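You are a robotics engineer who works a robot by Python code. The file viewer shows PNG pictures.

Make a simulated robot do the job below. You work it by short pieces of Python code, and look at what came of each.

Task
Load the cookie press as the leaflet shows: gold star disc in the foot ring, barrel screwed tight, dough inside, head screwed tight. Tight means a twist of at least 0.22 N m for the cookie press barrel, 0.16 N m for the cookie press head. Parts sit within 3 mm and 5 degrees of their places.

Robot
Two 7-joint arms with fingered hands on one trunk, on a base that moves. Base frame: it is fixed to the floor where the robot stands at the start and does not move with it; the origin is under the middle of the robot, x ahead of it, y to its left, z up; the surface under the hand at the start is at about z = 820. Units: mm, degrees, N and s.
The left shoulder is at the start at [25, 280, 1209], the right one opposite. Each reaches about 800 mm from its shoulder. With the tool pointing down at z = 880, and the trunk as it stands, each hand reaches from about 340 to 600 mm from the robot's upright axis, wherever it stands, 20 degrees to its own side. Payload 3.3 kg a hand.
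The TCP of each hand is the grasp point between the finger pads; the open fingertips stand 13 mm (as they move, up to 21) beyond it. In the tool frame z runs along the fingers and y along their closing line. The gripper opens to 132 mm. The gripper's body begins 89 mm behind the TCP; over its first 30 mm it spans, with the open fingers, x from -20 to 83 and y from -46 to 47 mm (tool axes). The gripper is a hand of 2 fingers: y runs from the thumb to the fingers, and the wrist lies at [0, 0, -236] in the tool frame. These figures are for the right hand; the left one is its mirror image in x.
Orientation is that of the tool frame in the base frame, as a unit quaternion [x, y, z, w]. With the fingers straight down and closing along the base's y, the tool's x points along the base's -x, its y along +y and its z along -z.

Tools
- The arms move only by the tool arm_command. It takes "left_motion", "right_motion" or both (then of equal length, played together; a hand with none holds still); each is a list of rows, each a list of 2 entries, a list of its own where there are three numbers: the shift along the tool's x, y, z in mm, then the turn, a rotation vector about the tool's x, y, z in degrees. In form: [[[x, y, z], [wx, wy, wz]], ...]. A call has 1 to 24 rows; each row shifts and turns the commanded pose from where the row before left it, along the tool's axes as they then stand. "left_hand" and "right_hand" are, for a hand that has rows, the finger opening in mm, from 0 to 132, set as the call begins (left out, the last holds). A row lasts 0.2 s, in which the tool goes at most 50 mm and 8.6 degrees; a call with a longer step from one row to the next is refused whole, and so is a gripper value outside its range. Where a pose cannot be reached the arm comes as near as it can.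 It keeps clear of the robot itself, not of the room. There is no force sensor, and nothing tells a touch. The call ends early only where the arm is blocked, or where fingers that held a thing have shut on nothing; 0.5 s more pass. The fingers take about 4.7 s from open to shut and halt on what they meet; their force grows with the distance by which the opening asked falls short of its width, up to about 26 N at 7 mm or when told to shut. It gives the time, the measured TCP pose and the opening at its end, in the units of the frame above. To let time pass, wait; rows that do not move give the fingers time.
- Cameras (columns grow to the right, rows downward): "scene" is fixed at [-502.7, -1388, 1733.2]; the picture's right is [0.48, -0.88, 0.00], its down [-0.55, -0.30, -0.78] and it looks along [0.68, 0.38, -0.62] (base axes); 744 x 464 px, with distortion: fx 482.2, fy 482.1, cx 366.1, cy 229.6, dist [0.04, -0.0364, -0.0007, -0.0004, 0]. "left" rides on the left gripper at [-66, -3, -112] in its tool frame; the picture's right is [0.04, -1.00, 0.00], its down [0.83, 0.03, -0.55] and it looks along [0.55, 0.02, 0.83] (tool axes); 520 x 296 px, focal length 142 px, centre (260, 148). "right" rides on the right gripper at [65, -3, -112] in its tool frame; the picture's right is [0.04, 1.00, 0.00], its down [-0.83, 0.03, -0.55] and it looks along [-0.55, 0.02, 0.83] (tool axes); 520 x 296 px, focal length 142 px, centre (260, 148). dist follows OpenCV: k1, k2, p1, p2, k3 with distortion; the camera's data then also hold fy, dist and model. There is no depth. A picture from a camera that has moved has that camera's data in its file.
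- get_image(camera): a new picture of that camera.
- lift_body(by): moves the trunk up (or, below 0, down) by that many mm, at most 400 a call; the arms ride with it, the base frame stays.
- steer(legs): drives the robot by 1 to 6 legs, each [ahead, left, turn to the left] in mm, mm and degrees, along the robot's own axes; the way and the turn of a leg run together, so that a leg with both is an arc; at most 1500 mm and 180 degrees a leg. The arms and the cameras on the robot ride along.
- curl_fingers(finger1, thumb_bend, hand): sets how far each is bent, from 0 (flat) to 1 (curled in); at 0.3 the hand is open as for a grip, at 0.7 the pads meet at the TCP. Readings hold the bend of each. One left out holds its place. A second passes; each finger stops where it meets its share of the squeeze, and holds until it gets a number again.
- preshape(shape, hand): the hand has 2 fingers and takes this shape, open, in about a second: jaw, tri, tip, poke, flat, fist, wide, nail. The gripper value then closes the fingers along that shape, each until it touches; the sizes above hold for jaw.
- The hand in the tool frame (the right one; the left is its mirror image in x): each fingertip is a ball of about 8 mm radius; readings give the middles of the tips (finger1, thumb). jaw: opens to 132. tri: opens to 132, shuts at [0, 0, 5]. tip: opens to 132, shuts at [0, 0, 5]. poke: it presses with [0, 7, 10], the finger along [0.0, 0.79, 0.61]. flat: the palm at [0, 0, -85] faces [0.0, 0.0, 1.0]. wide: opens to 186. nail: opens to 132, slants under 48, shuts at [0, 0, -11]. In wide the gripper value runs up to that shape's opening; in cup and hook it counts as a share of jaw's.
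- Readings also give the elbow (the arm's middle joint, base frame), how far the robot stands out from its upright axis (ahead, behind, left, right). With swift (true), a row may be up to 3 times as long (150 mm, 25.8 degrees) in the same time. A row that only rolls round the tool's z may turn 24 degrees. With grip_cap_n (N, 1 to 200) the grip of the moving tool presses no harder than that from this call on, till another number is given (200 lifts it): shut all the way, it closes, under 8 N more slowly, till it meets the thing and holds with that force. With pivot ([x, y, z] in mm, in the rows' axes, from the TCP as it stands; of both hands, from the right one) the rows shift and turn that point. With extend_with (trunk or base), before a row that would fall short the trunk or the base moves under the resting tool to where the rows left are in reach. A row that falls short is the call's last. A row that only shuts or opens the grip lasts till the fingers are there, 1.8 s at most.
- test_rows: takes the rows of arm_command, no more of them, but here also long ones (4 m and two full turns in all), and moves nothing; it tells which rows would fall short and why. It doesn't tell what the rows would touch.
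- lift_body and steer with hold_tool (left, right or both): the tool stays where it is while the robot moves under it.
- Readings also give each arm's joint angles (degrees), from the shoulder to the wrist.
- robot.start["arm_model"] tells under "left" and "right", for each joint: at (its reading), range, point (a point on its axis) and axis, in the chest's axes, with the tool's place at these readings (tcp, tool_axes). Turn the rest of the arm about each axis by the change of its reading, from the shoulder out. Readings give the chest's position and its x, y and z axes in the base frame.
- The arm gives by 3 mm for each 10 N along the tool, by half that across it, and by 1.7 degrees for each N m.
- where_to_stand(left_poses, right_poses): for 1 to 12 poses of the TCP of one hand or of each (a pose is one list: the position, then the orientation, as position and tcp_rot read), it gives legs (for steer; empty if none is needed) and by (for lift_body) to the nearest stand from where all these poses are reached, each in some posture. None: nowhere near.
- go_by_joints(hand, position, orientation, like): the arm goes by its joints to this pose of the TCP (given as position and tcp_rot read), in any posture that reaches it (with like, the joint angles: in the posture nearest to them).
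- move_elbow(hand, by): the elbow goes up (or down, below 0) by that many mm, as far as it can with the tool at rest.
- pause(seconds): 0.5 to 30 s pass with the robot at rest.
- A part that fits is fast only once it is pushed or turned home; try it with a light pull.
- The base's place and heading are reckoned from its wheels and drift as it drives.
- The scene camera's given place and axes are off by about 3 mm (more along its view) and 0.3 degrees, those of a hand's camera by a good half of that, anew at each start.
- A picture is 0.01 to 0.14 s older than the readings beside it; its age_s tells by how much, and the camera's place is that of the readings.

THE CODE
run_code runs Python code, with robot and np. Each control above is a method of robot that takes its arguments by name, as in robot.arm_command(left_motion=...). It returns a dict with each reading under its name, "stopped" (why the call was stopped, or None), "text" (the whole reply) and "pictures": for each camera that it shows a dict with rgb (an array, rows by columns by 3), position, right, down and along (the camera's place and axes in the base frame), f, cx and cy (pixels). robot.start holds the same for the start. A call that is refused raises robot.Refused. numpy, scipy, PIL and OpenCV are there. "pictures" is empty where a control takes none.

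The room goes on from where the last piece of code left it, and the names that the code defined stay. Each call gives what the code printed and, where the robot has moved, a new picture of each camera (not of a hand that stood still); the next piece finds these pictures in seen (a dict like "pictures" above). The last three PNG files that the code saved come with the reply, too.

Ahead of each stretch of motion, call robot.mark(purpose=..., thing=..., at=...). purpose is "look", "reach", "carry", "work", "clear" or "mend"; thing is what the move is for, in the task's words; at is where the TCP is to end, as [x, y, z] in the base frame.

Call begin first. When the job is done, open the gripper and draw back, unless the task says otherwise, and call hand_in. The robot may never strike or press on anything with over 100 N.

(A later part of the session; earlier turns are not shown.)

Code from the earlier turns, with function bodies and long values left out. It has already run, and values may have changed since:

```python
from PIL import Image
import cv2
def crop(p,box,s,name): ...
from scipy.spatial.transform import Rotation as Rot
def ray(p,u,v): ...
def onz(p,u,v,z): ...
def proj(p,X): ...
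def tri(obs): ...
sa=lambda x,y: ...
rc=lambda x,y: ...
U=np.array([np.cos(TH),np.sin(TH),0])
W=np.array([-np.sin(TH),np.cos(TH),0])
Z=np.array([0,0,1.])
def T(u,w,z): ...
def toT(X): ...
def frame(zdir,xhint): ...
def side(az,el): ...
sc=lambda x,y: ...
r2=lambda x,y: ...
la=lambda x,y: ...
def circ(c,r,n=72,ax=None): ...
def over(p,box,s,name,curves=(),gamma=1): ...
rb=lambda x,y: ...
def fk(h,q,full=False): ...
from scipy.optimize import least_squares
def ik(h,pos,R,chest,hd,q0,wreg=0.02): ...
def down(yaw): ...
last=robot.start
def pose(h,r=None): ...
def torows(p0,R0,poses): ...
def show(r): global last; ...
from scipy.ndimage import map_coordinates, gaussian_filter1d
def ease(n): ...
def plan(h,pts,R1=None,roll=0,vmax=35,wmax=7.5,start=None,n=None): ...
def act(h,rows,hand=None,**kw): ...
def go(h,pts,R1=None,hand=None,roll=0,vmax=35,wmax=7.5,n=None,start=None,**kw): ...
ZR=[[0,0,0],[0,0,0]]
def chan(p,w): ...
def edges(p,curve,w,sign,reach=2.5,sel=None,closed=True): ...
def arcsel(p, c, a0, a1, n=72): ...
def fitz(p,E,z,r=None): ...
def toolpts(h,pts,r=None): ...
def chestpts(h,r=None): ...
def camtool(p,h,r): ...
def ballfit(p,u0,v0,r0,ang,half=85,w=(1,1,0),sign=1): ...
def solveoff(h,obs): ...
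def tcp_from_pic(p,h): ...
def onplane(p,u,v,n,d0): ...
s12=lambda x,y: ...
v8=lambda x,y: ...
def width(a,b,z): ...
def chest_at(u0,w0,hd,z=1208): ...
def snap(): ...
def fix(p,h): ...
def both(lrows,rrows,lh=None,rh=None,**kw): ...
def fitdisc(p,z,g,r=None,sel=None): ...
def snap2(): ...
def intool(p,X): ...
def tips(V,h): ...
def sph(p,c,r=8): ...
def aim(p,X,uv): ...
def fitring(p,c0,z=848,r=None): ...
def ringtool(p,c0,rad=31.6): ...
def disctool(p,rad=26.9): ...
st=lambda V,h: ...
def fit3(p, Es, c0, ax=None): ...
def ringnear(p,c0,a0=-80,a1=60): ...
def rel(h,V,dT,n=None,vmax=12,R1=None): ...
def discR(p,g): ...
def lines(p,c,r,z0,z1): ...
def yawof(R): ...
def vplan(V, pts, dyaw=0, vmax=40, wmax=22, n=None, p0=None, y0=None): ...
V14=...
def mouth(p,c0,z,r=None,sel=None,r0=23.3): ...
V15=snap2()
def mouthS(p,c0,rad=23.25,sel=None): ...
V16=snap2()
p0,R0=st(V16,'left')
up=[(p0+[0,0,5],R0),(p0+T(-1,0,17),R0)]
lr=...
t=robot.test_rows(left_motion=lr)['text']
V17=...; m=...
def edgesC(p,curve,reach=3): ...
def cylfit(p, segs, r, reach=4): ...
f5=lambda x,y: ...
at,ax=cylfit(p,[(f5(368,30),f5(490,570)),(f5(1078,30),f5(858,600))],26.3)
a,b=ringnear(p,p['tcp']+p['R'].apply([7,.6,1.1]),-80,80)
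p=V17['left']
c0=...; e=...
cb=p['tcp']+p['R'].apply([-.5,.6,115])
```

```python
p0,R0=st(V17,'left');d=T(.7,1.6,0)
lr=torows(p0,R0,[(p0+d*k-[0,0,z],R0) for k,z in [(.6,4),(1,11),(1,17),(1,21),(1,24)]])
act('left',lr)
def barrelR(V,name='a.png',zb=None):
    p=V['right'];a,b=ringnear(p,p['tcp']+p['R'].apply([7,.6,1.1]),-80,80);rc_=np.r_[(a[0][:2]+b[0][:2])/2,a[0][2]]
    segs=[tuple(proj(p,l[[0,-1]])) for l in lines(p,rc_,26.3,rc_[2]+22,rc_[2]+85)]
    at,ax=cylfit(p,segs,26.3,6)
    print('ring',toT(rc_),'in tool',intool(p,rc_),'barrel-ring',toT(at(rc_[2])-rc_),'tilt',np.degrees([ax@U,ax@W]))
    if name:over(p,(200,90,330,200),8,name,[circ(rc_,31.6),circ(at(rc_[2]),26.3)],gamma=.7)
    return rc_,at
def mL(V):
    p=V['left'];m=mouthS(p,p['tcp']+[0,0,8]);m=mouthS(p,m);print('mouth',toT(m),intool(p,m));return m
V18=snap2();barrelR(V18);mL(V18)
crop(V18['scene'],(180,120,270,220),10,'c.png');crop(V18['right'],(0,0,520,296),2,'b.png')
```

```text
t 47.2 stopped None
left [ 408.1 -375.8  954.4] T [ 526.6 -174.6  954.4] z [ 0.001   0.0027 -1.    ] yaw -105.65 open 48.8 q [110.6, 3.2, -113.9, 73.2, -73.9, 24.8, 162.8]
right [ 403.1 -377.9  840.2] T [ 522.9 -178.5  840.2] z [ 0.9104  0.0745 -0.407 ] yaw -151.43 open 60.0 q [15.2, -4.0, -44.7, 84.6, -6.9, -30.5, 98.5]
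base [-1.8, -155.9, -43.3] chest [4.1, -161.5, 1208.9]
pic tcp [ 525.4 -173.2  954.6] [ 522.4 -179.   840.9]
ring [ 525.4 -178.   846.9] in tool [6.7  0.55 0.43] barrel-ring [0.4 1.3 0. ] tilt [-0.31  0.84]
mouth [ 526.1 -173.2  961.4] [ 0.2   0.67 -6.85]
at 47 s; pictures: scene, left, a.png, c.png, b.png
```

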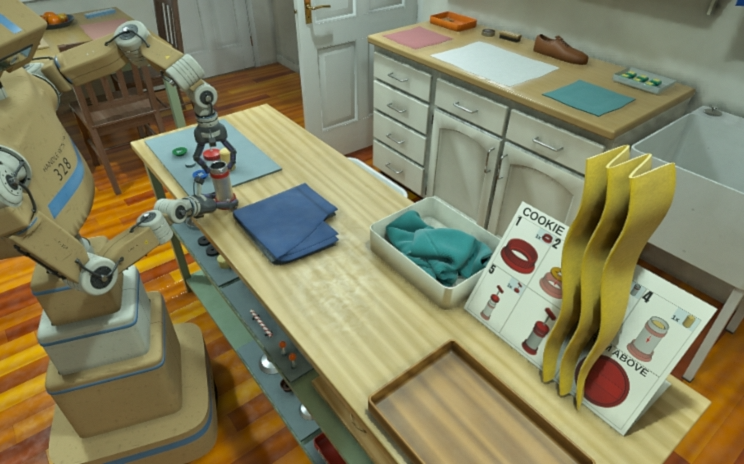

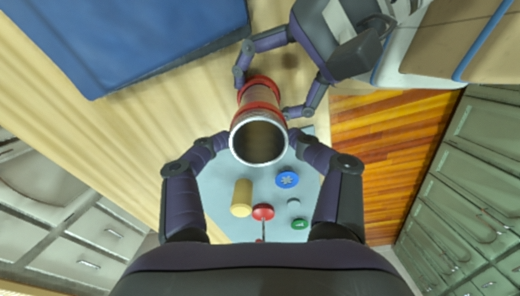

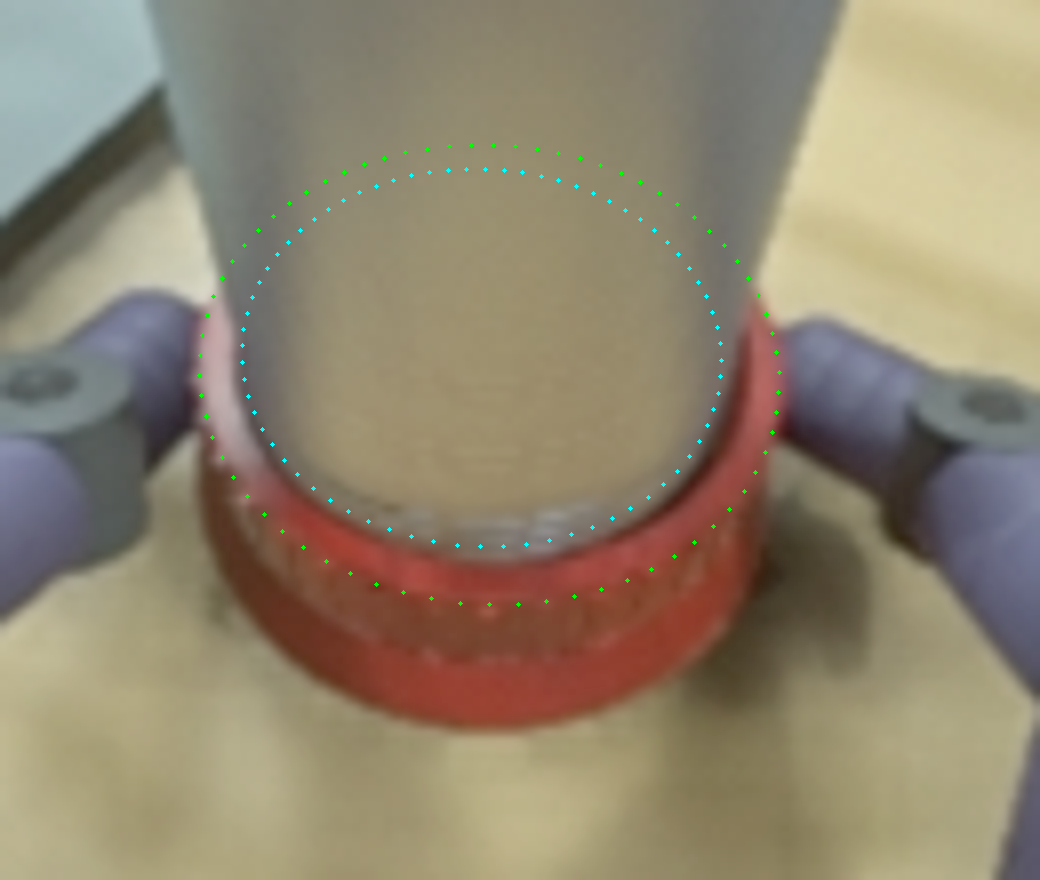

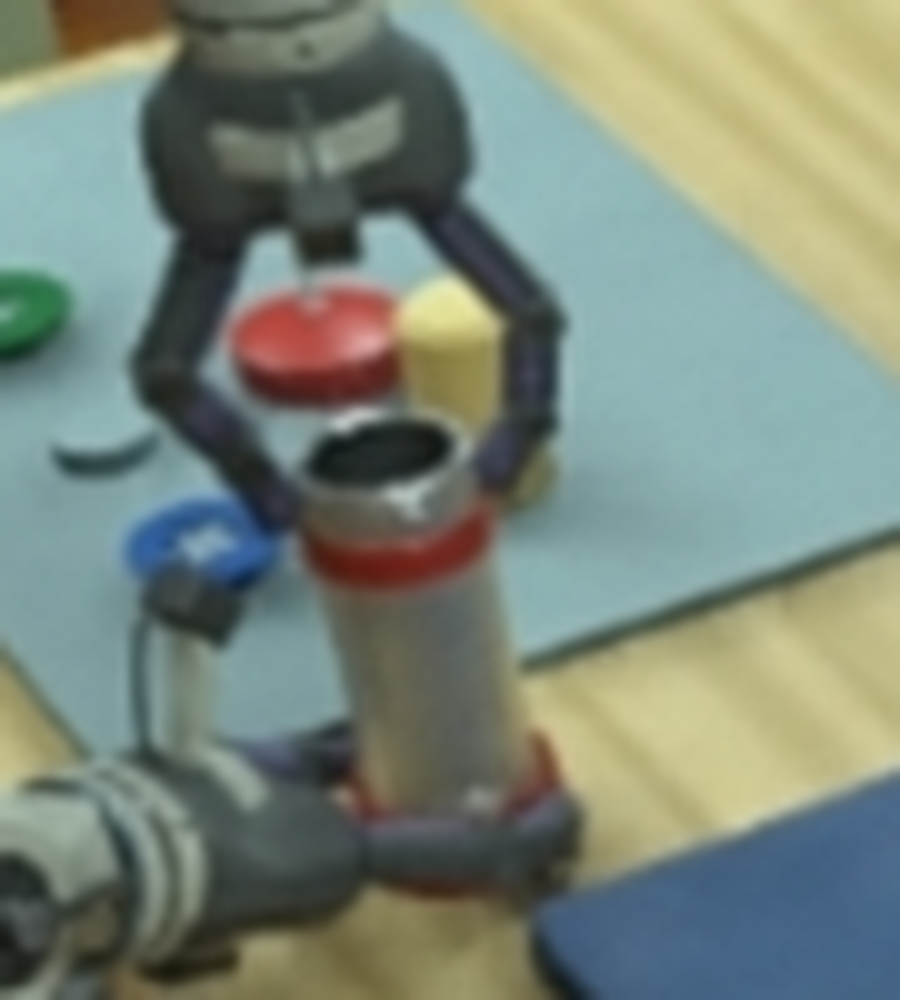

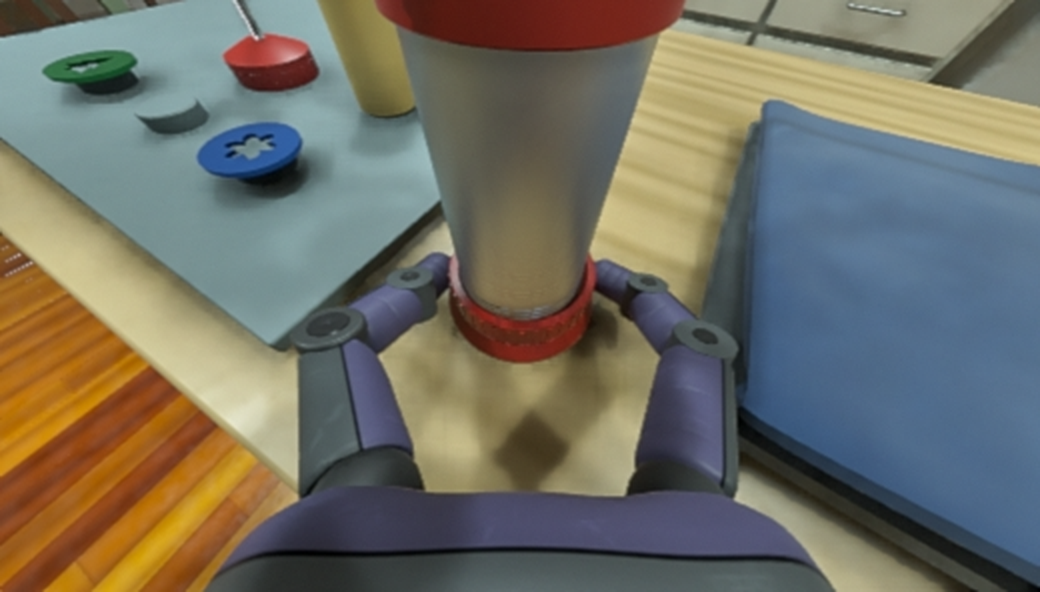

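```python
def band(V,quiet=False):
    rc_,at=barrelR(V,None);p=V['right'];im=chan(p,[1,-1,0]);zs=[]
    for u in range(235,296,4):
        g=gaussian_filter1d(im[:90,u-1:u+2].mean(1),1,order=1);k=int(np.argmin(g));k=k+.5*(g[k-1]-g[k+1])/(g[k-1]-2*g[k]+g[k+1])
        o,d=ray(p,u,k);c_=at(928)[:2]-o[:2];A=d[:2]@d[:2];B=d[:2]@c_;t=(B-np.sqrt(B*B-A*(c_@c_-27.5**2)))/A;zs.append(o[2]+t*d[2])
    h=np.median(zs)-rc_[2];print('band over rim %.2f'%h);return h
band(V18)
def screwrows(V,deg,dz,dT=(0,0,0),per=8.4):
    p0,R0=st(V,'left');n=1
    while np.max(np.diff(np.r_[0,ease(n)]))*abs(deg)>per:n+=1
    ps=[(p0+T(*dT)*min(1,(i+1)/min(2,n))-[0,0,dz*s],R0*Rot.from_euler('z',deg*s,degrees=True)) for i,s in enumerate(ease(n))]
    return [[r[0],[0,0,r[1][2]]] for r in torows(p0,R0,ps)]
robot.mark(purpose='work',thing='cookie press barrel',at=list(T(525.5,-175.5,948)))
both(screwrows(V18,100,1.0,(0,-2.2,-2.0)),[],grip_cap_n=9)
V19=snap2();band(V19);mL(V19);print(last['left_fingertips'],last['right_fingertips'])
crop(V19['scene'],(180,120,270,220),10,'c.png')
```

```text
ring [ 525.4 -178.   846.9] in tool [6.7  0.55 0.43] barrel-ring [0.4 1.3 0. ] tilt [-0.31  0.84]
band over rim 82.32
t 50.5 stopped None
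left [ 405.1 -377.   950.6] T [ 524.4 -176.9  950.6] z [ 0.0017  0.0036 -1.    ] yaw 154.50 open 48.2 q [117.5, -0.4, -128.2, 77.3, -57.8, 33.5, 71.9]
right [ 402.7 -378.1  840.4] T [ 522.6 -178.9  840.4] z [ 0.9095  0.0716 -0.4095] yaw -151.53 open 58.5 q [15.2, -4.0, -44.6, 84.8, -7.0, -30.7, 98.6]
base [-1.8, -155.9, -43.3] chest [4.8, -161.4, 1206.9]
pic tcp [ 525.5 -177.   951.6] [ 522.1 -179.4  841.1]
ring [ 525.3 -179.   847.1] in tool [6.67 1.13 0.34] barrel-ring [0.6 0.7 0. ] tilt [-0.95 -0.83]
band over rim 78.96
mouth [ 524.  -176.3  959.8] [-1.68  0.02 -8.18]
[[-0.3, 31.8, 4.5], [0.5, -31.4, 4.1]] [[-0.3, 37.8, 5.3], [-0.7, -37.4, 4.6]]
at 50 s; pictures: scene, left, c.png
```

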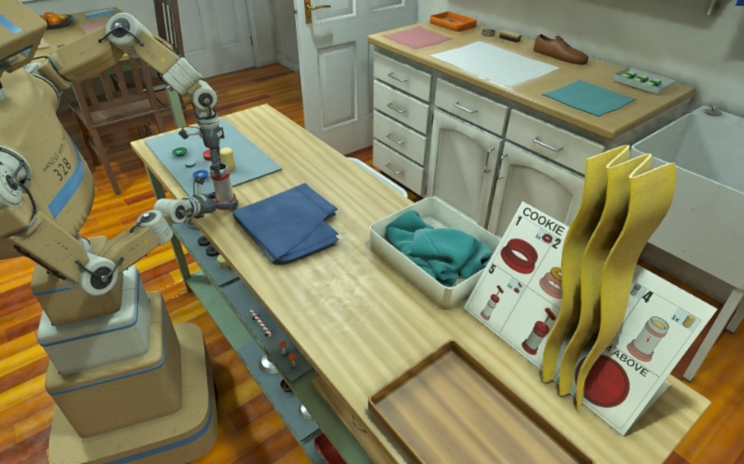

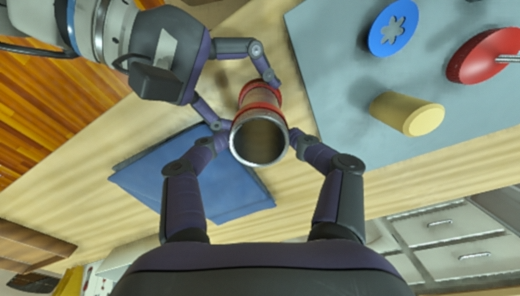

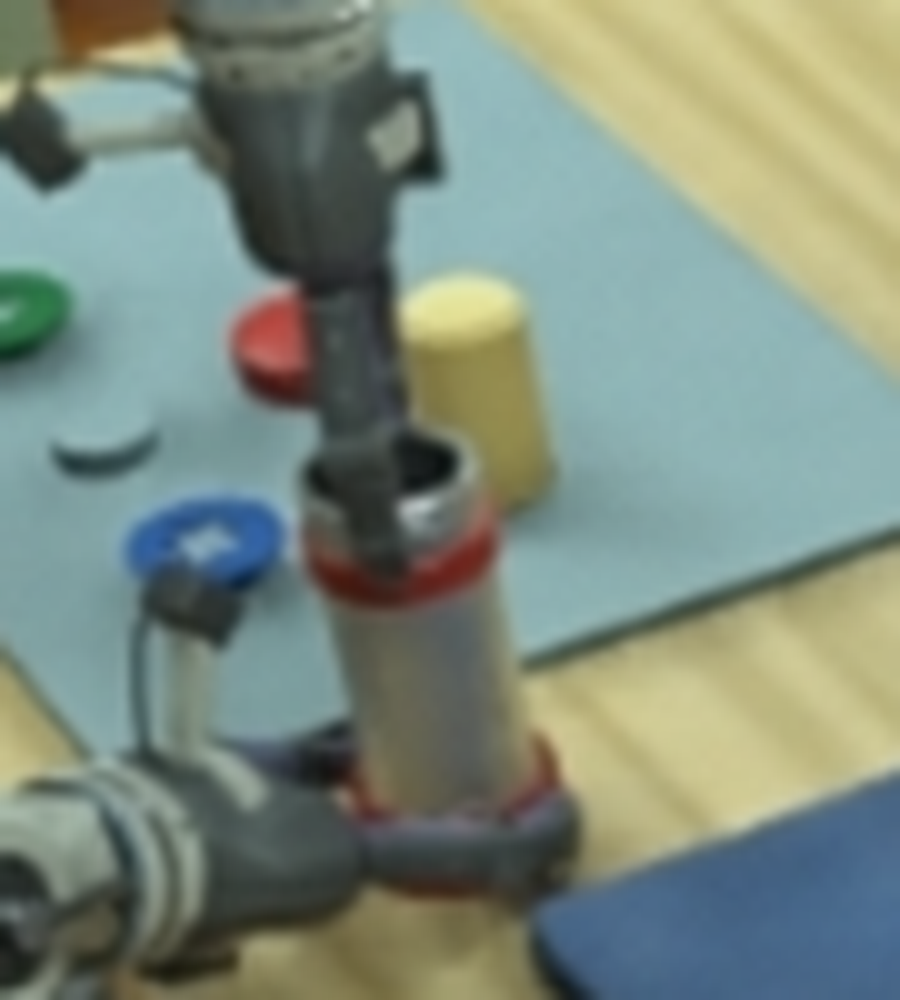

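```python
p=V19['left']
for uv in [(182,78),(180,100),(150,68)]:
    print([round(np.linalg.norm((onz(p,*uv,z)-p['tcp'])[:2]),1) for z in (935,952,970)])
act('left',screwrows(V19,110,1.0,(1.0,.8,-1.0)))
V20=snap2();band(V20);mL(V20);print(last['left_fingertips'],last['right_fingertips'])
crop(V20['scene'],(180,120,270,220),10,'c.png');crop(V20['right'],(160,0,360,200),5,'b.png')
```

```text
[np.float64(81.1), np.float64(76.1), np.float64(71.6)]
[np.float64(78.0), np.float64(71.8), np.float64(66.3)]
[np.float64(104.5), np.float64(95.8), np.float64(87.3)]
t 53.8 stopped None
left [ 407.2 -379.8  949.4] T [ 527.4 -178.6  949.4] z [ 0.  0. -1.] yaw 44.69 open 48.3 q [118.2, -0.8, -130.5, 77.6, -55.0, 34.4, -36.8]
right [ 402.8 -378.   840.3] T [ 522.7 -178.8  840.3] z [ 0.9096  0.0706 -0.4095] yaw -151.76 open 58.5 q [15.2, -4.0, -44.7, 84.7, -6.9, -30.6, 98.6]
base [-1.8, -155.9, -43.3] chest [4.8, -161.1, 1207.1]
pic tcp [ 527.8 -177.3  948.9] [ 522.2 -179.3  840.9]
ring [ 525.4 -178.6  846.9] in tool [6.7  0.92 0.42] barrel-ring [0.8 0.7 0. ] tilt [-0.73 -0.55]
band over rim 78.15
mouth [ 528.9 -176.2  957.5] [-1.52  0.02 -8.54]
[[-0.3, 31.8, 4.5], [0.5, -31.4, 4.1]] [[-0.3, 37.8, 5.3], [-0.7, -37.4, 4.6]]
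at 54 s; pictures: scene, left, c.png, b.png
```

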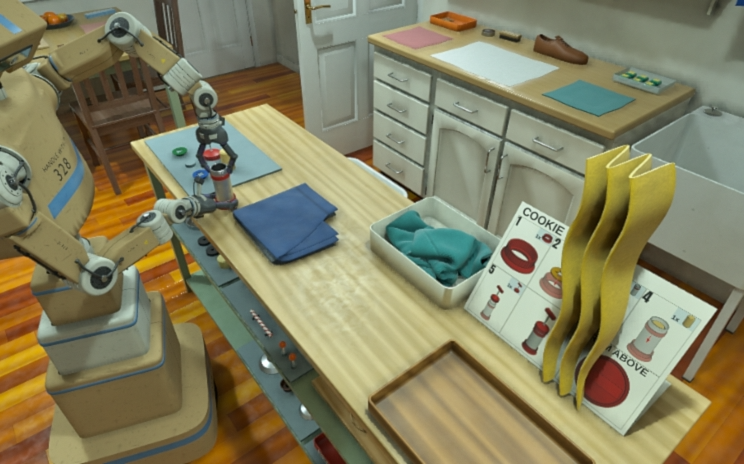

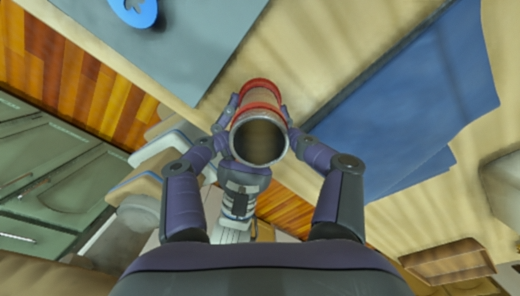

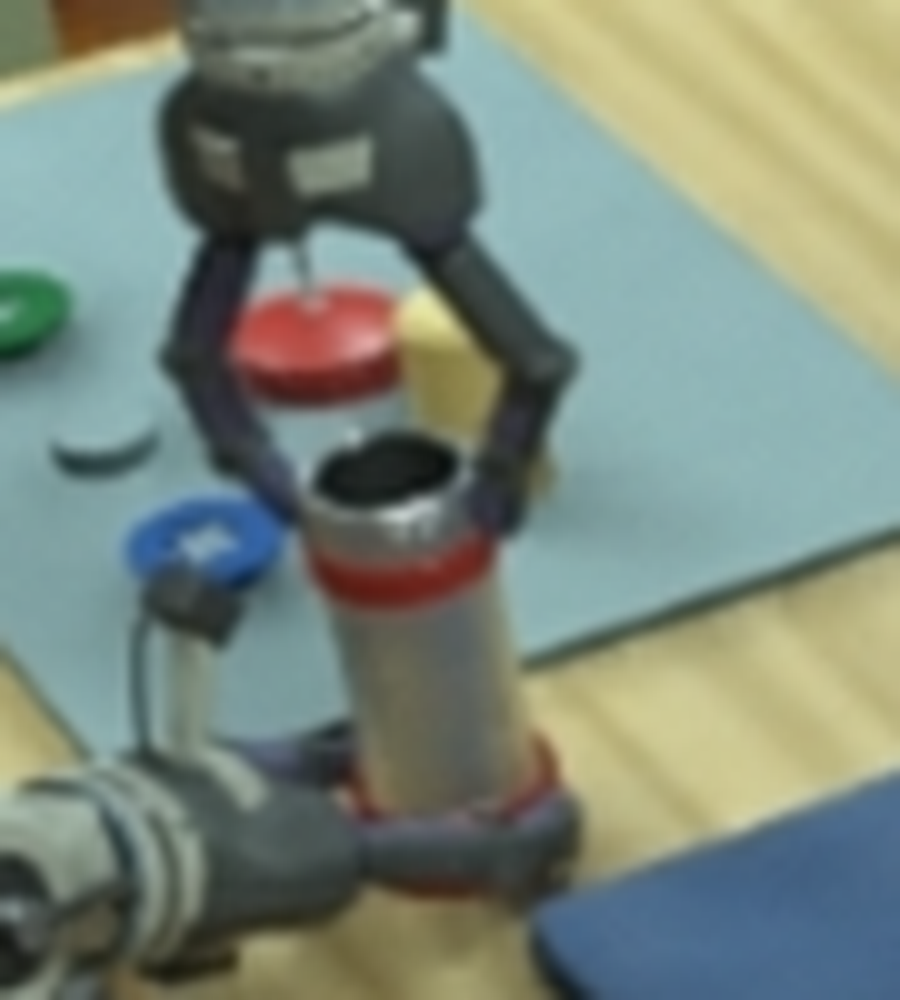

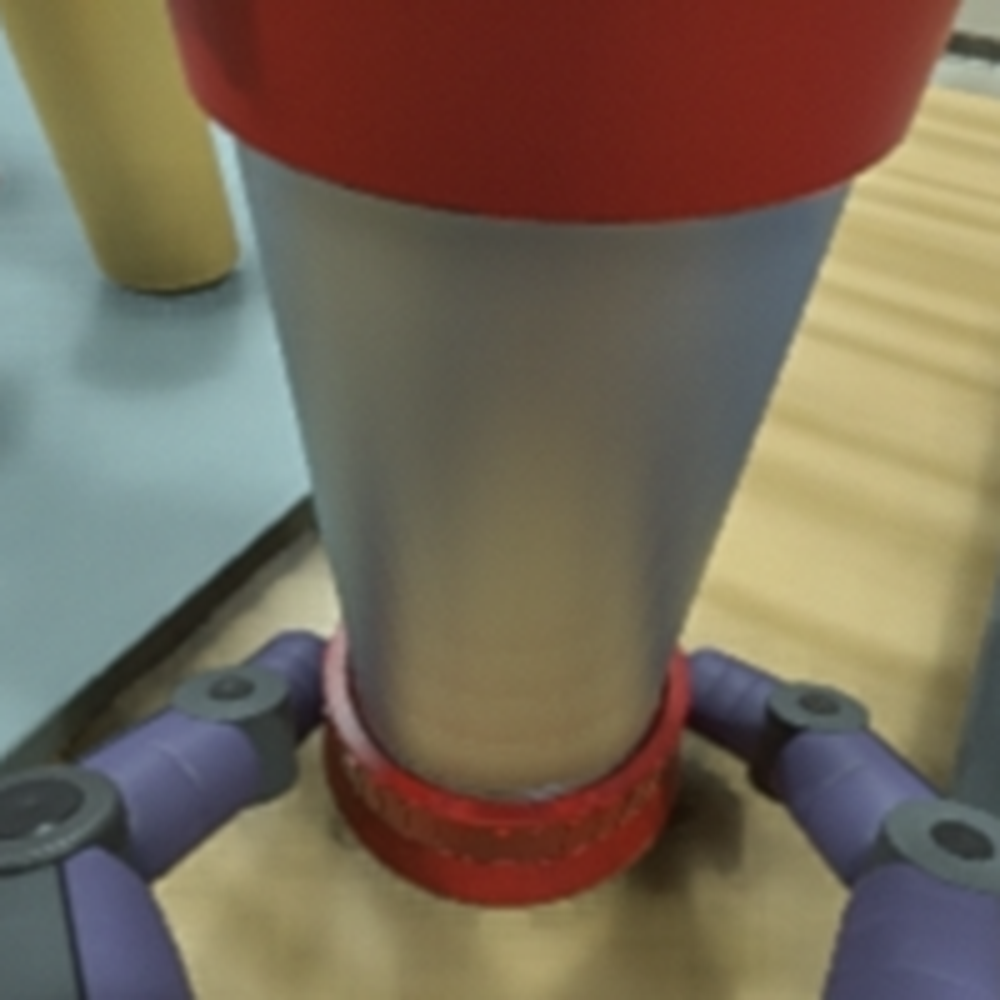

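```python
act('left',screwrows(V20,126,1.0))
V21=snap2();band(V21);mL(V21);print(last['left_fingertips'],last['right_fingertips'])
def camturn(Va,Vb):
    # rigid motion of the right camera against the table (planar features): yaw in degrees, shift in mm
    pa,pb=Va['right'],Vb['right'];ga,gb=[cv2.cvtColor(x['rgb'],cv2.COLOR_RGB2GRAY) for x in (pa,pb)]
    mask=np.zeros_like(ga);mask[5:135,5:150]=255;mask[15:215,375:515]=255;mask[100:200,5:138]=255
    gb=np.clip(gb*(ga[mask>0].mean()/gb[mask>0].mean()),0,255).astype(np.uint8)
    f=cv2.goodFeaturesToTrack(ga,80,.02,5,mask=mask);g,s,_=cv2.calcOpticalFlowPyrLK(ga,gb,f,None,winSize=(13,13),maxLevel=1)
    f=f[s[:,0]==1,0];g=g[s[:,0]==1,0];X=np.array([onz(pa,*a,832) for a in f]);ok=np.linalg.norm(X-pa['tcp'],axis=1)<600;X=X[ok];g=g[ok];c_=pa['tcp']
    fn=lambda x:(proj(pa,Rot.from_rotvec(-x[:3],degrees=True).apply(X-c_-x[3:])+c_)-g).ravel()
    r=least_squares(fn,np.zeros(6),loss='soft_l1',f_scale=.1);print('right hand turned',r.x[:3],'shift',r.x[3:],len(X))
camturn(V19,V20);camturn(V20,V21)
crop(V21['right'],(160,0,360,200),5,'b.png')
```

```text
t 57.4 stopped None
left [ 405.8 -377.6  947.2] T [ 525.2 -177.2  947.2] z [ 0.0048  0.0036 -1.    ] yaw -81.39 open 48.5 q [121.1, -2.7, -136.3, 80.3, -47.0, 36.3, -157.7]
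right [ 402.8 -377.9  840.3] T [ 522.6 -178.7  840.3] z [ 0.9094  0.0733 -0.4094] yaw -151.68 open 58.5 q [15.2, -4.1, -44.7, 84.5, -6.9, -30.5, 98.5]
base [-1.8, -155.9, -43.3] chest [3.2, -162.3, 1208.4]
pic tcp [ 524.8 -177.4  948.4] [ 522.2 -179.2  840.9]
ring [ 525.2 -178.1  846.9] in tool [6.71 0.51 0.44] barrel-ring [0.3 0.5 0. ] tilt [-0.25 -0.37]
band over rim 77.09
mouth [ 525.5 -177.9  956.9] [-0.6   0.72 -8.45]
[[-0.4, 32.7, 4.9], [0.5, -31.4, 4.1]] [[-0.3, 37.8, 5.3], [-0.7, -37.4, 4.6]]
right hand turned [-0.03 -0.02 -0.06] shift [ 0.07  0.18 -0.21] 76
right hand turned [0.02 0.   0.04] shift [ 0.02 -0.01  0.  ] 77
at 57 s; pictures: scene, left, b.png
```

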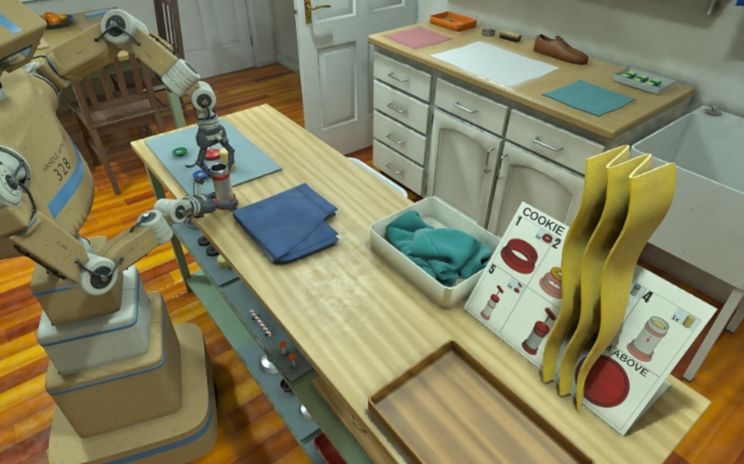

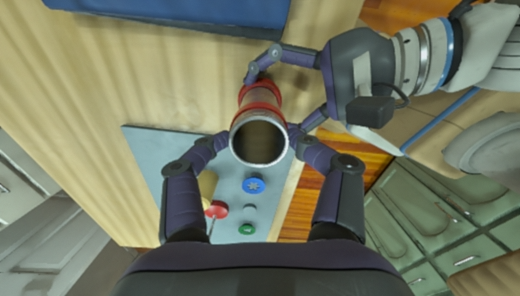

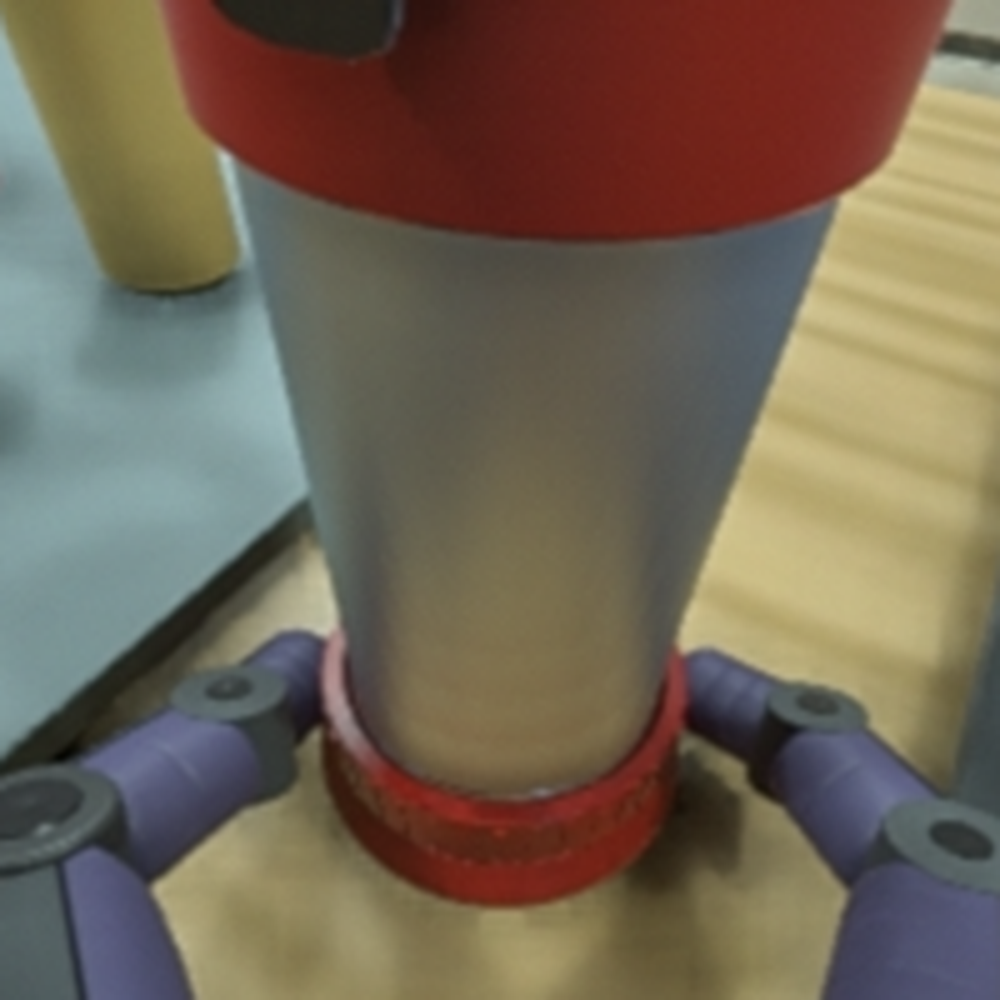

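```python
def rollrows(deg,per=23.5):
    n=1
    while np.max(np.diff(np.r_[0,ease(n)]))*abs(deg)>per:n+=1
    return [[[0,0,0],[0,0,float(deg*s)]] for s in np.diff(np.r_[0,ease(n)])]
act('left',[ZR]+rollrows(-290),62)
V22=snap2();band(V22);m=mL(V22);camturn(V21,V22);print(last['left_fingertips'])
d=intool(V22['left'],m)-[-.3,.5,-7.8];print(d)
```

```text
t 61.5 stopped None
left [ 408.5 -378.1  947.4] T [ 527.9 -176.5  947.4] z [-0.0001  0.002  -1.    ] yaw -151.11 open 62.7 q [110.2, 2.3, -115.6, 72.3, -72.0, 25.3, 117.7]
right [ 403.  -378.   840.3] T [ 522.8 -178.7  840.3] z [ 0.9106  0.0717 -0.407 ] yaw -151.51 open 58.6 q [15.2, -4.0, -44.7, 84.5, -6.9, -30.5, 98.5]
base [-1.8, -155.9, -43.3] chest [3.5, -162.4, 1208.6]
pic tcp [ 526.6 -177.2  946.8] [ 522.3 -179.2  840.9]
ring [ 525.8 -178.2  846.9] in tool [6.84 0.85 0.75] barrel-ring [1.2 0.2 0. ] tilt [-1.88 -0.49]
band over rim 77.65
mouth [ 525.7 -177.3  957.4] [ -0.78  -0.3  -10.62]
right hand turned [-0.05  0.01  0.04] shift [-0.11 -0.12  0.12] 78
[[-0.6, 39.2, 5.7], [-0.9, -39.9, 4.0]]
[-0.48 -0.8  -2.82]
at 62 s; pictures: scene, left
```

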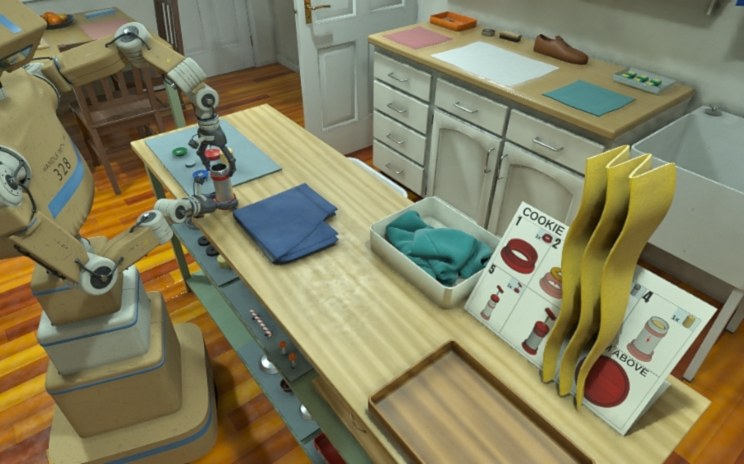

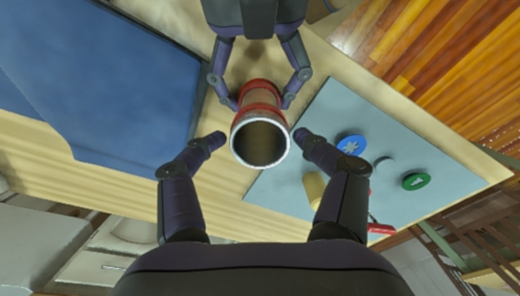

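```python
act('left',[[[-.4,-.7,-.5],[0,0,0]],ZR,ZR]+screwrows(V22,120,1.0),0)
V23=snap2();band(V23);m=mL(V23);camturn(V22,V23);print(last['left_fingertips'],last['right_fingertips'])
Image.fromarray(np.hstack([V['right']['rgb'][0:200,170:360] for V in (V21,V22,V23)])).resize((1710,600),Image.LANCZOS).save('b.png')
```

```text
t 66.3 stopped None
left [ 405.9 -378.   946.6] T [ 525.5 -177.5  946.6] z [-0.0021  0.0034 -1.    ] yaw 88.57 open 48.3 q [117.1, -0.5, -129.1, 77.0, -56.9, 33.6, 6.0]
right [ 402.7 -377.9  840.3] T [ 522.5 -178.7  840.3] z [ 0.9106  0.0717 -0.407 ] yaw -151.51 open 58.6 q [15.2, -4.0, -44.7, 84.6, -6.8, -30.6, 98.5]
base [-1.8, -155.9, -43.3] chest [3.4, -162.2, 1208.5]
pic tcp [ 525.6 -176.9  947.9] [ 522.1 -179.2  841. ]
ring [ 525.4 -178.7  846.9] in tool [6.73 1.12 0.49] barrel-ring [0.5 0.5 0. ] tilt [-0.74 -0.39]
band over rim 76.18
mouth [ 525.6 -176.4  955.9] [-0.53  0.02 -8.  ]
right hand turned [-0.01 -0.04 -0.08] shift [-0.02  0.38 -0.42] 72
[[-0.1, 31.5, 4.1], [-0.2, -31.3, 3.7]] [[0.1, 37.3, 4.6], [-0.7, -37.4, 4.6]]
at 66 s; pictures: scene, left, b.png
```

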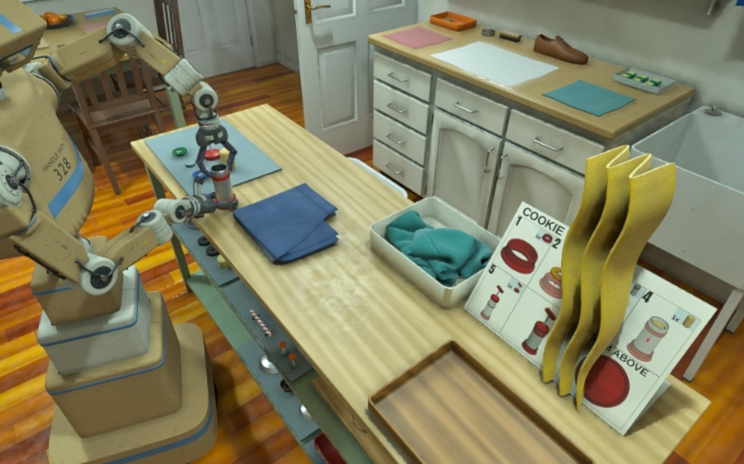

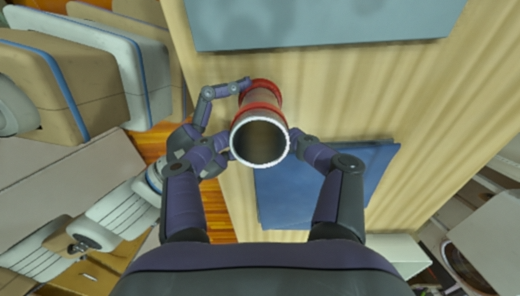

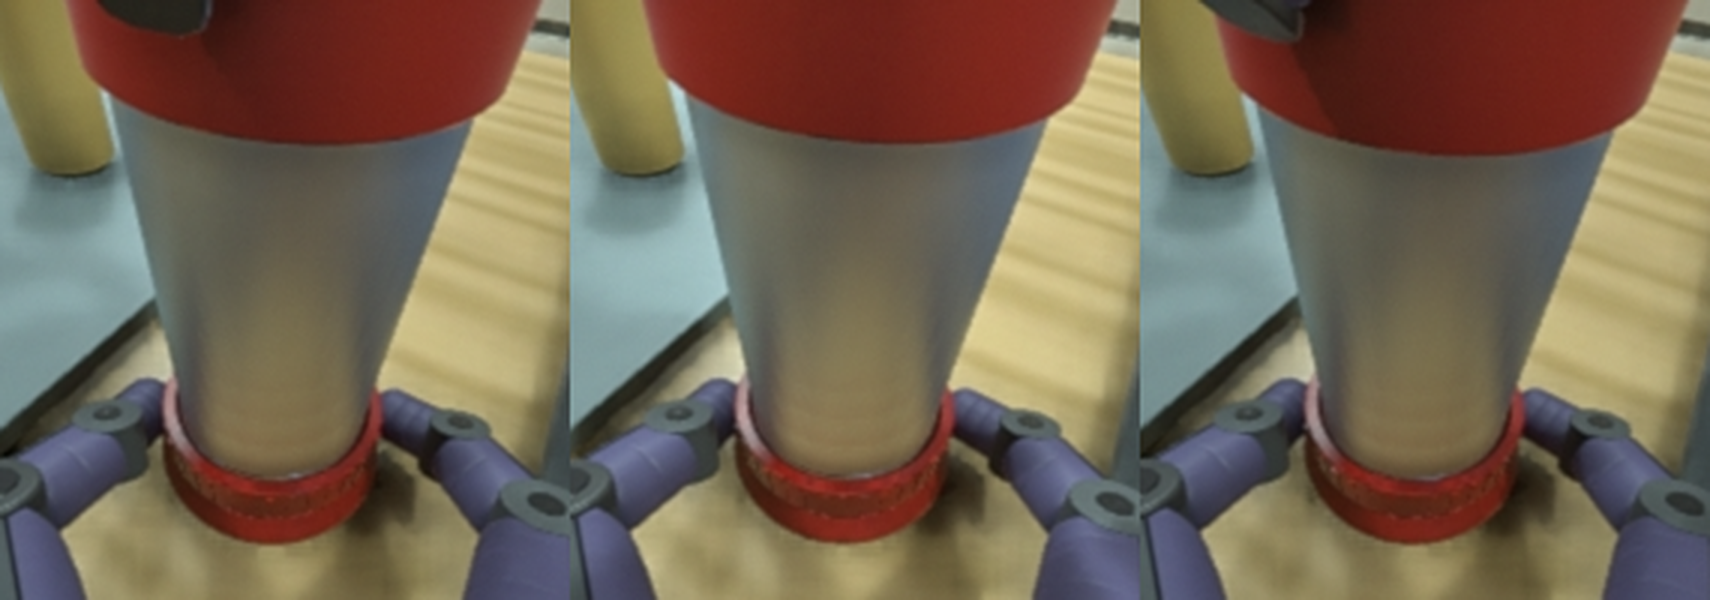

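```python
act('left',screwrows(V23,80,.5))
V24=snap2();band(V24);m=mL(V24);camturn(V23,V24);print(last['left_fingertips'],last['right_fingertips'])
Image.fromarray(np.hstack([V['right']['rgb'][0:200,130:390] for V in (V23,V24)])).resize((1560,600),Image.LANCZOS).save('b.png')
```

```text
t 68.9 stopped None
left [ 405.6 -377.8  946.2] T [ 525.1 -177.4  946.2] z [-0.0003 -0.002  -1.    ] yaw 8.43 open 48.3 q [117.4, -0.3, -129.6, 78.0, -55.7, 33.2, -73.3]
right [ 402.5 -377.8  840.4] T [ 522.3 -178.7  840.4] z [ 0.9104  0.0745 -0.407 ] yaw -151.43 open 58.3 q [15.2, -4.0, -44.8, 84.5, -6.8, -30.4, 98.4]
base [-1.8, -155.9, -43.3] chest [3.2, -162.3, 1208.9]
pic tcp [ 526.7 -177.2  945.4] [ 522.9 -178.8  841.7]
ring [ 526.1 -177.8  847.7] in tool [6.81 0.64 0.67] barrel-ring [0.3 0.2 0. ] tilt [-0.49 -0.26]
band over rim 75.44
mouth [ 527.  -177.1  952. ] [-0.31  0.06 -6.62]
right hand turned [-0.01 -0.05  0.  ] shift [-0.28  0.26 -0.04] 79
[[-0.1, 31.5, 4.1], [0.0, -32.7, 5.6]] [[0.1, 37.3, 4.6], [-0.7, -37.4, 4.6]]
at 69 s; pictures: scene, left, b.png
```

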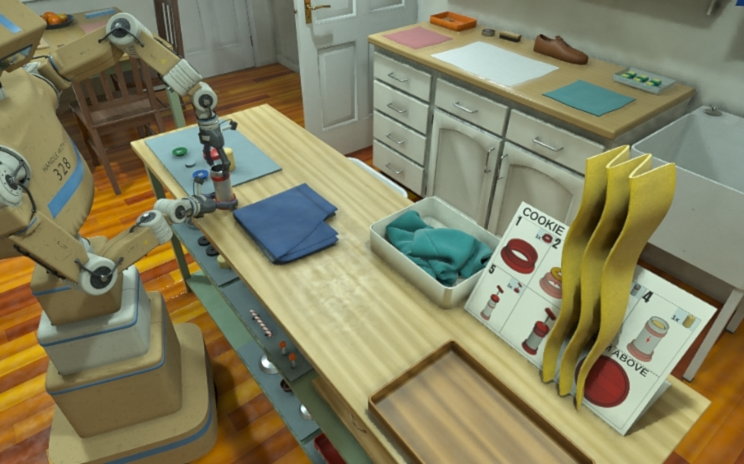

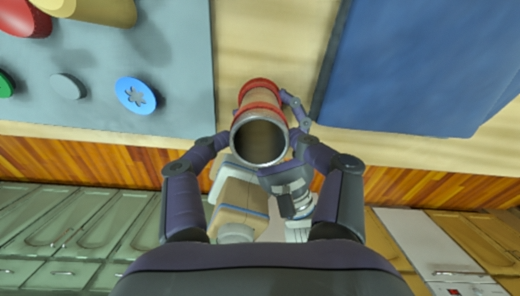

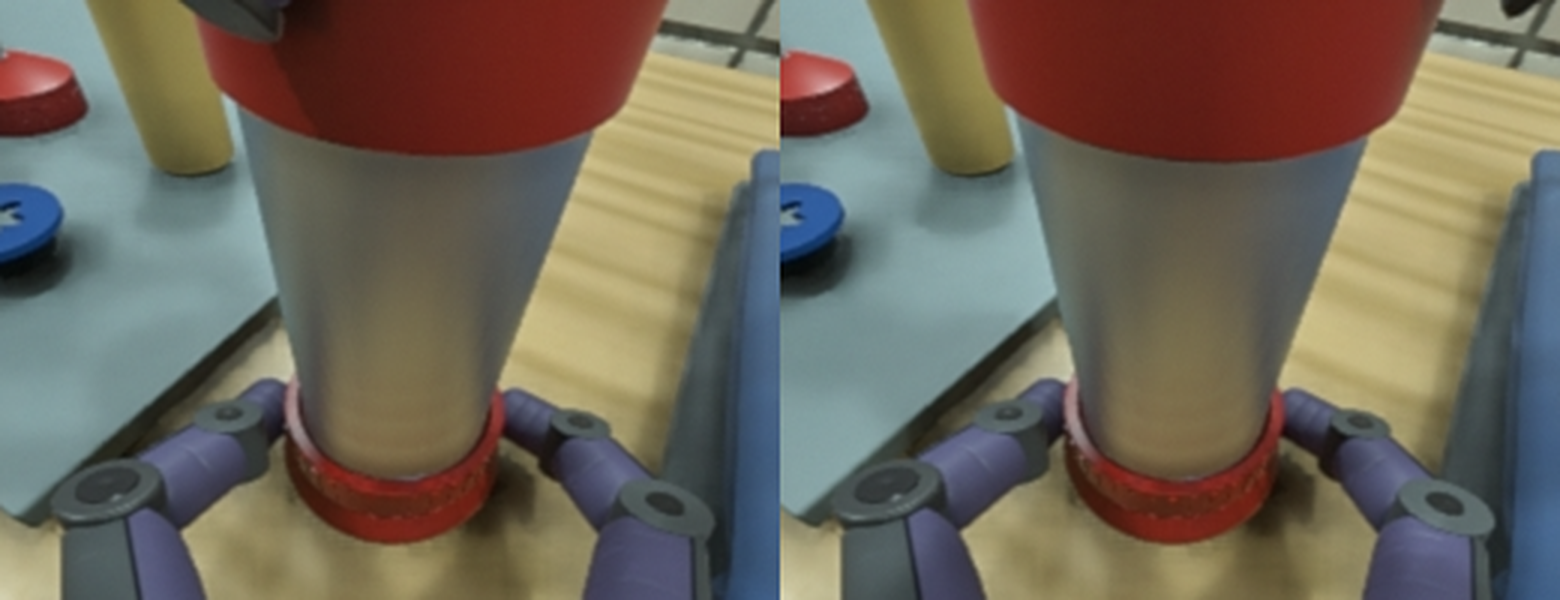

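```python
act('left',screwrows(V24,92,.8))
V25=snap2();band(V25);m=mL(V25);camturn(V24,V25);print(last['left_fingertips'],last['right_fingertips'])
def pair(*Vs,name='b.png'):
    a=np.hstack([V['right']['rgb'][0:200,130:390] for V in Vs]);Image.fromarray(a).resize((a.shape[1]*3,600),Image.LANCZOS).save(name)
pair(V24,V25)
```

```text
t 72.0 stopped None
left [ 406.5 -377.2  945.2] T [ 525.7 -176.5  945.2] z [ 0.  0. -1.] yaw -83.68 open 48.3 q [120.1, -2.2, -135.7, 79.7, -47.7, 35.9, -160.9]
right [ 402.7 -377.8  840.4] T [ 522.5 -178.6  840.4] z [ 0.9104  0.0745 -0.407 ] yaw -151.43 open 58.3 q [15.2, -4.1, -44.7, 84.3, -6.9, -30.3, 98.5]
base [-1.8, -155.9, -43.3] chest [4.1, -161.9, 1208.7]
pic tcp [ 525.5 -176.8  946.6] [ 523.  -178.8  841.7]
ring [ 526.1 -177.5  847.7] in tool [6.78 0.41 0.61] barrel-ring [1.9 0.1 0. ] tilt [-3.03 -0.6 ]
band over rim 75.66
mouth [ 525.8 -177.7  955.5] [-0.97  0.23 -8.9 ]
right hand turned [0.03 0.03 0.04] shift [ 0.29 -0.07  0.02] 79
[[-0.1, 31.5, 4.1], [0.5, -32.1, 4.1]] [[0.2, 37.2, 5.0], [-0.7, -37.4, 4.6]]
at 72 s; pictures: scene, left, b.png
```

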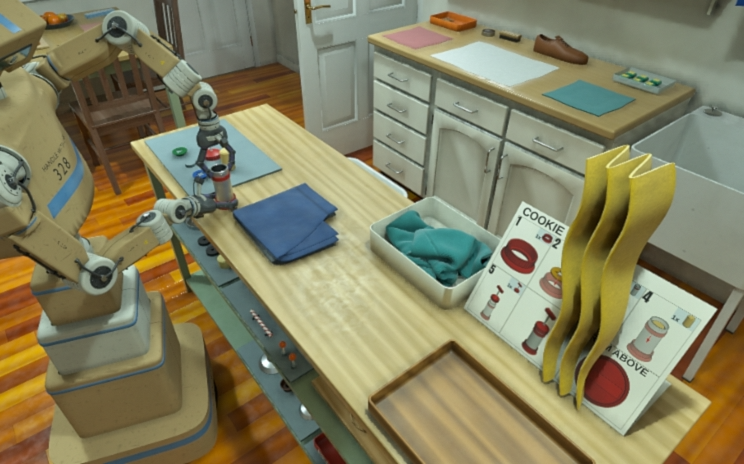

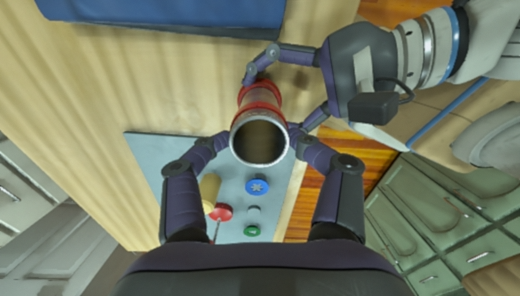

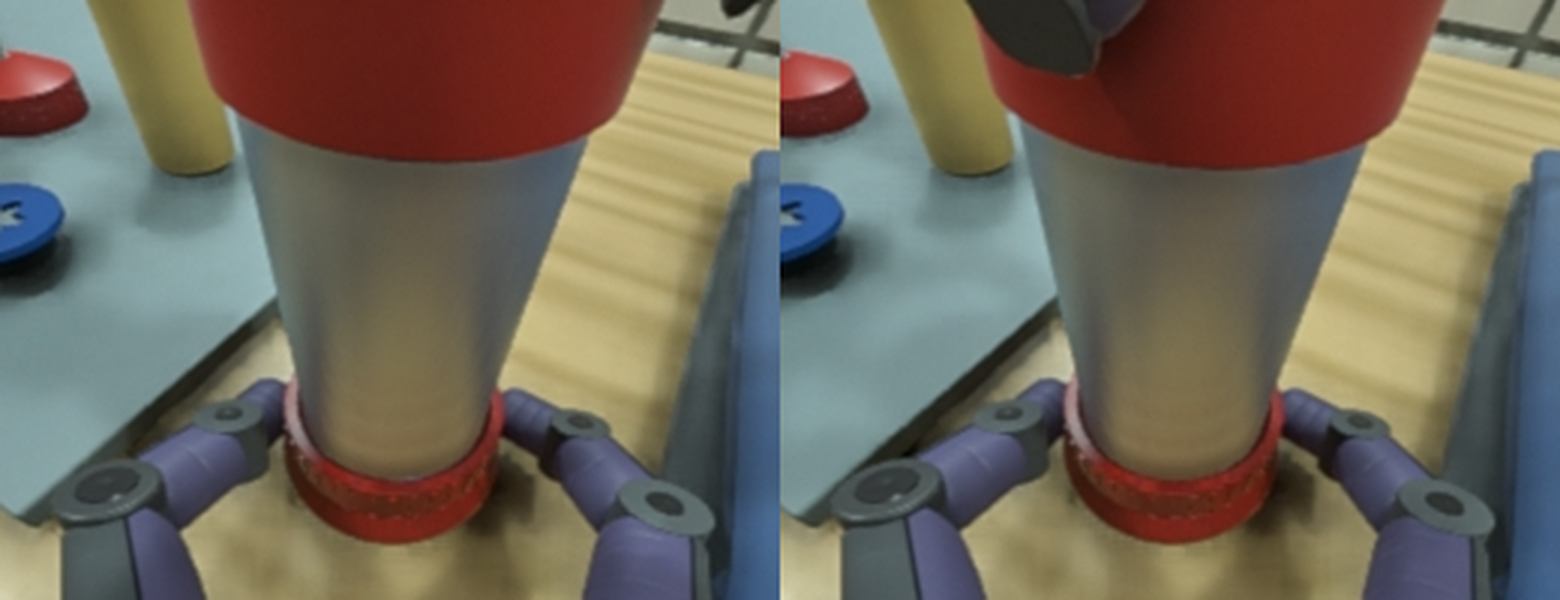

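```python
def band2(V):
    p=V['right'];c0=p['tcp']+p['R'].apply([6.75,.7,.55]);c_=c0+[0,0,76]
    im=chan(p,[1,-1,0]);E=[]
    for u in range(214,324,3):
        g=gaussian_filter1d(im[:95,u-1:u+2].mean(1),1,order=1);g[:25]=0;k=int(np.argmin(g));E.append((u,k+.5*(g[k-1]-g[k+1])/(g[k-1]-2*g[k]+g[k+1])))
    E=np.array(E);f=p['R'].apply([0,0,1.]);f[2]=0;f/=np.linalg.norm(f);s=np.cross(Z,f)
    r=least_squares(lambda x:np.array([np.linalg.norm((onz(p,u,v,c0[2]+x[0])-c0-x[1]*s+.6*f)[:2]) for u,v in E])-27.5,[76,0],loss='soft_l1',f_scale=.1)
    return r.x
print([band2(V) for V in (V19,V20,V21,V22,V23,V24,V25)])
act('left',[ZR]+rollrows(-290),62)
V26=snap2();print(band2(V26));m=mL(V26);camturn(V25,V26)
d=intool(V26['left'],m)-[-.3,.3,-9];print(d)
if np.abs(d[:2]).max()<2.5:
    act('left',[[[float(d[0]),float(d[1]),-.5],[0,0,0]],ZR,ZR]+screwrows(V26,90,.7),0)
    V27=snap2();print(band2(V27));m=mL(V27);camturn(V26,V27);print(last['left_fingertips'],last['right_fingertips'])
    pair(V26,V27)
```

```text
[array([78.78, -0.85]), array([78.24, -0.38]), array([77.25,  0.26]), array([77.37, -0.41]), array([76.2 , -0.32]), array([75.51,  0.18]), array([74.84, -0.16])]
t 76.2 stopped None
left [ 405.2 -377.6  943.6] T [ 524.7 -177.4  943.6] z [ 0.0019  0.004  -1.    ] yaw -153.52 open 62.5 q [110.7, 2.0, -116.9, 73.1, -70.7, 25.9, 116.4]
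right [ 403.1 -377.9  840.3] T [ 522.9 -178.5  840.3] z [ 0.9111  0.0745 -0.4054] yaw -151.43 open 58.3 q [15.2, -4.0, -44.7, 84.6, -7.0, -30.5, 98.5]
base [-1.8, -155.9, -43.3] chest [4.3, -160.6, 1208.4]
pic tcp [ 525.4 -176.8  944.2] [ 523.  -178.9  841.5]
[75.08 -0.68]
mouth [ 526.3 -176.8  954.5] [  0.79   0.38 -10.31]
right hand turned [-0.02 -0.   -0.02] shift [ 0.23  0.08 -0.14] 80
[ 1.09  0.08 -1.31]
t 79.7 stopped None
left [ 407.9 -377.1  944.4] T [ 526.9 -175.8  944.4] z [-0.0029  0.0056 -1.    ] yaw 116.73 open 50.6 q [116.6, -0.2, -128.7, 76.9, -57.4, 33.1, 33.7]
right [ 402.9 -377.9  840.3] T [ 522.7 -178.6  840.3] z [ 0.9111  0.0745 -0.4054] yaw -151.43 open 58.3 q [15.2, -4.1, -44.7, 84.7, -6.9, -30.7, 98.5]
base [-1.8, -155.9, -43.3] chest [3.7, -161.5, 1207.1]
pic tcp [ 527.1 -175.9  946.2] [ 522.8 -178.9  841.4]
[74.39 -0.58]
mouth [ 526.4 -176.   955.3] [-0.34  0.7  -9.12]
right hand turned [ 0.    0.04 -0.04] shift [-0.07 -0.15  0.07] 77
[[0.3, 34.6, 4.5], [0.0, -33.2, 3.5]] [[0.0, 38.1, 5.7], [-0.7, -37.4, 4.6]]
at 80 s; pictures: scene, left, b.png
```

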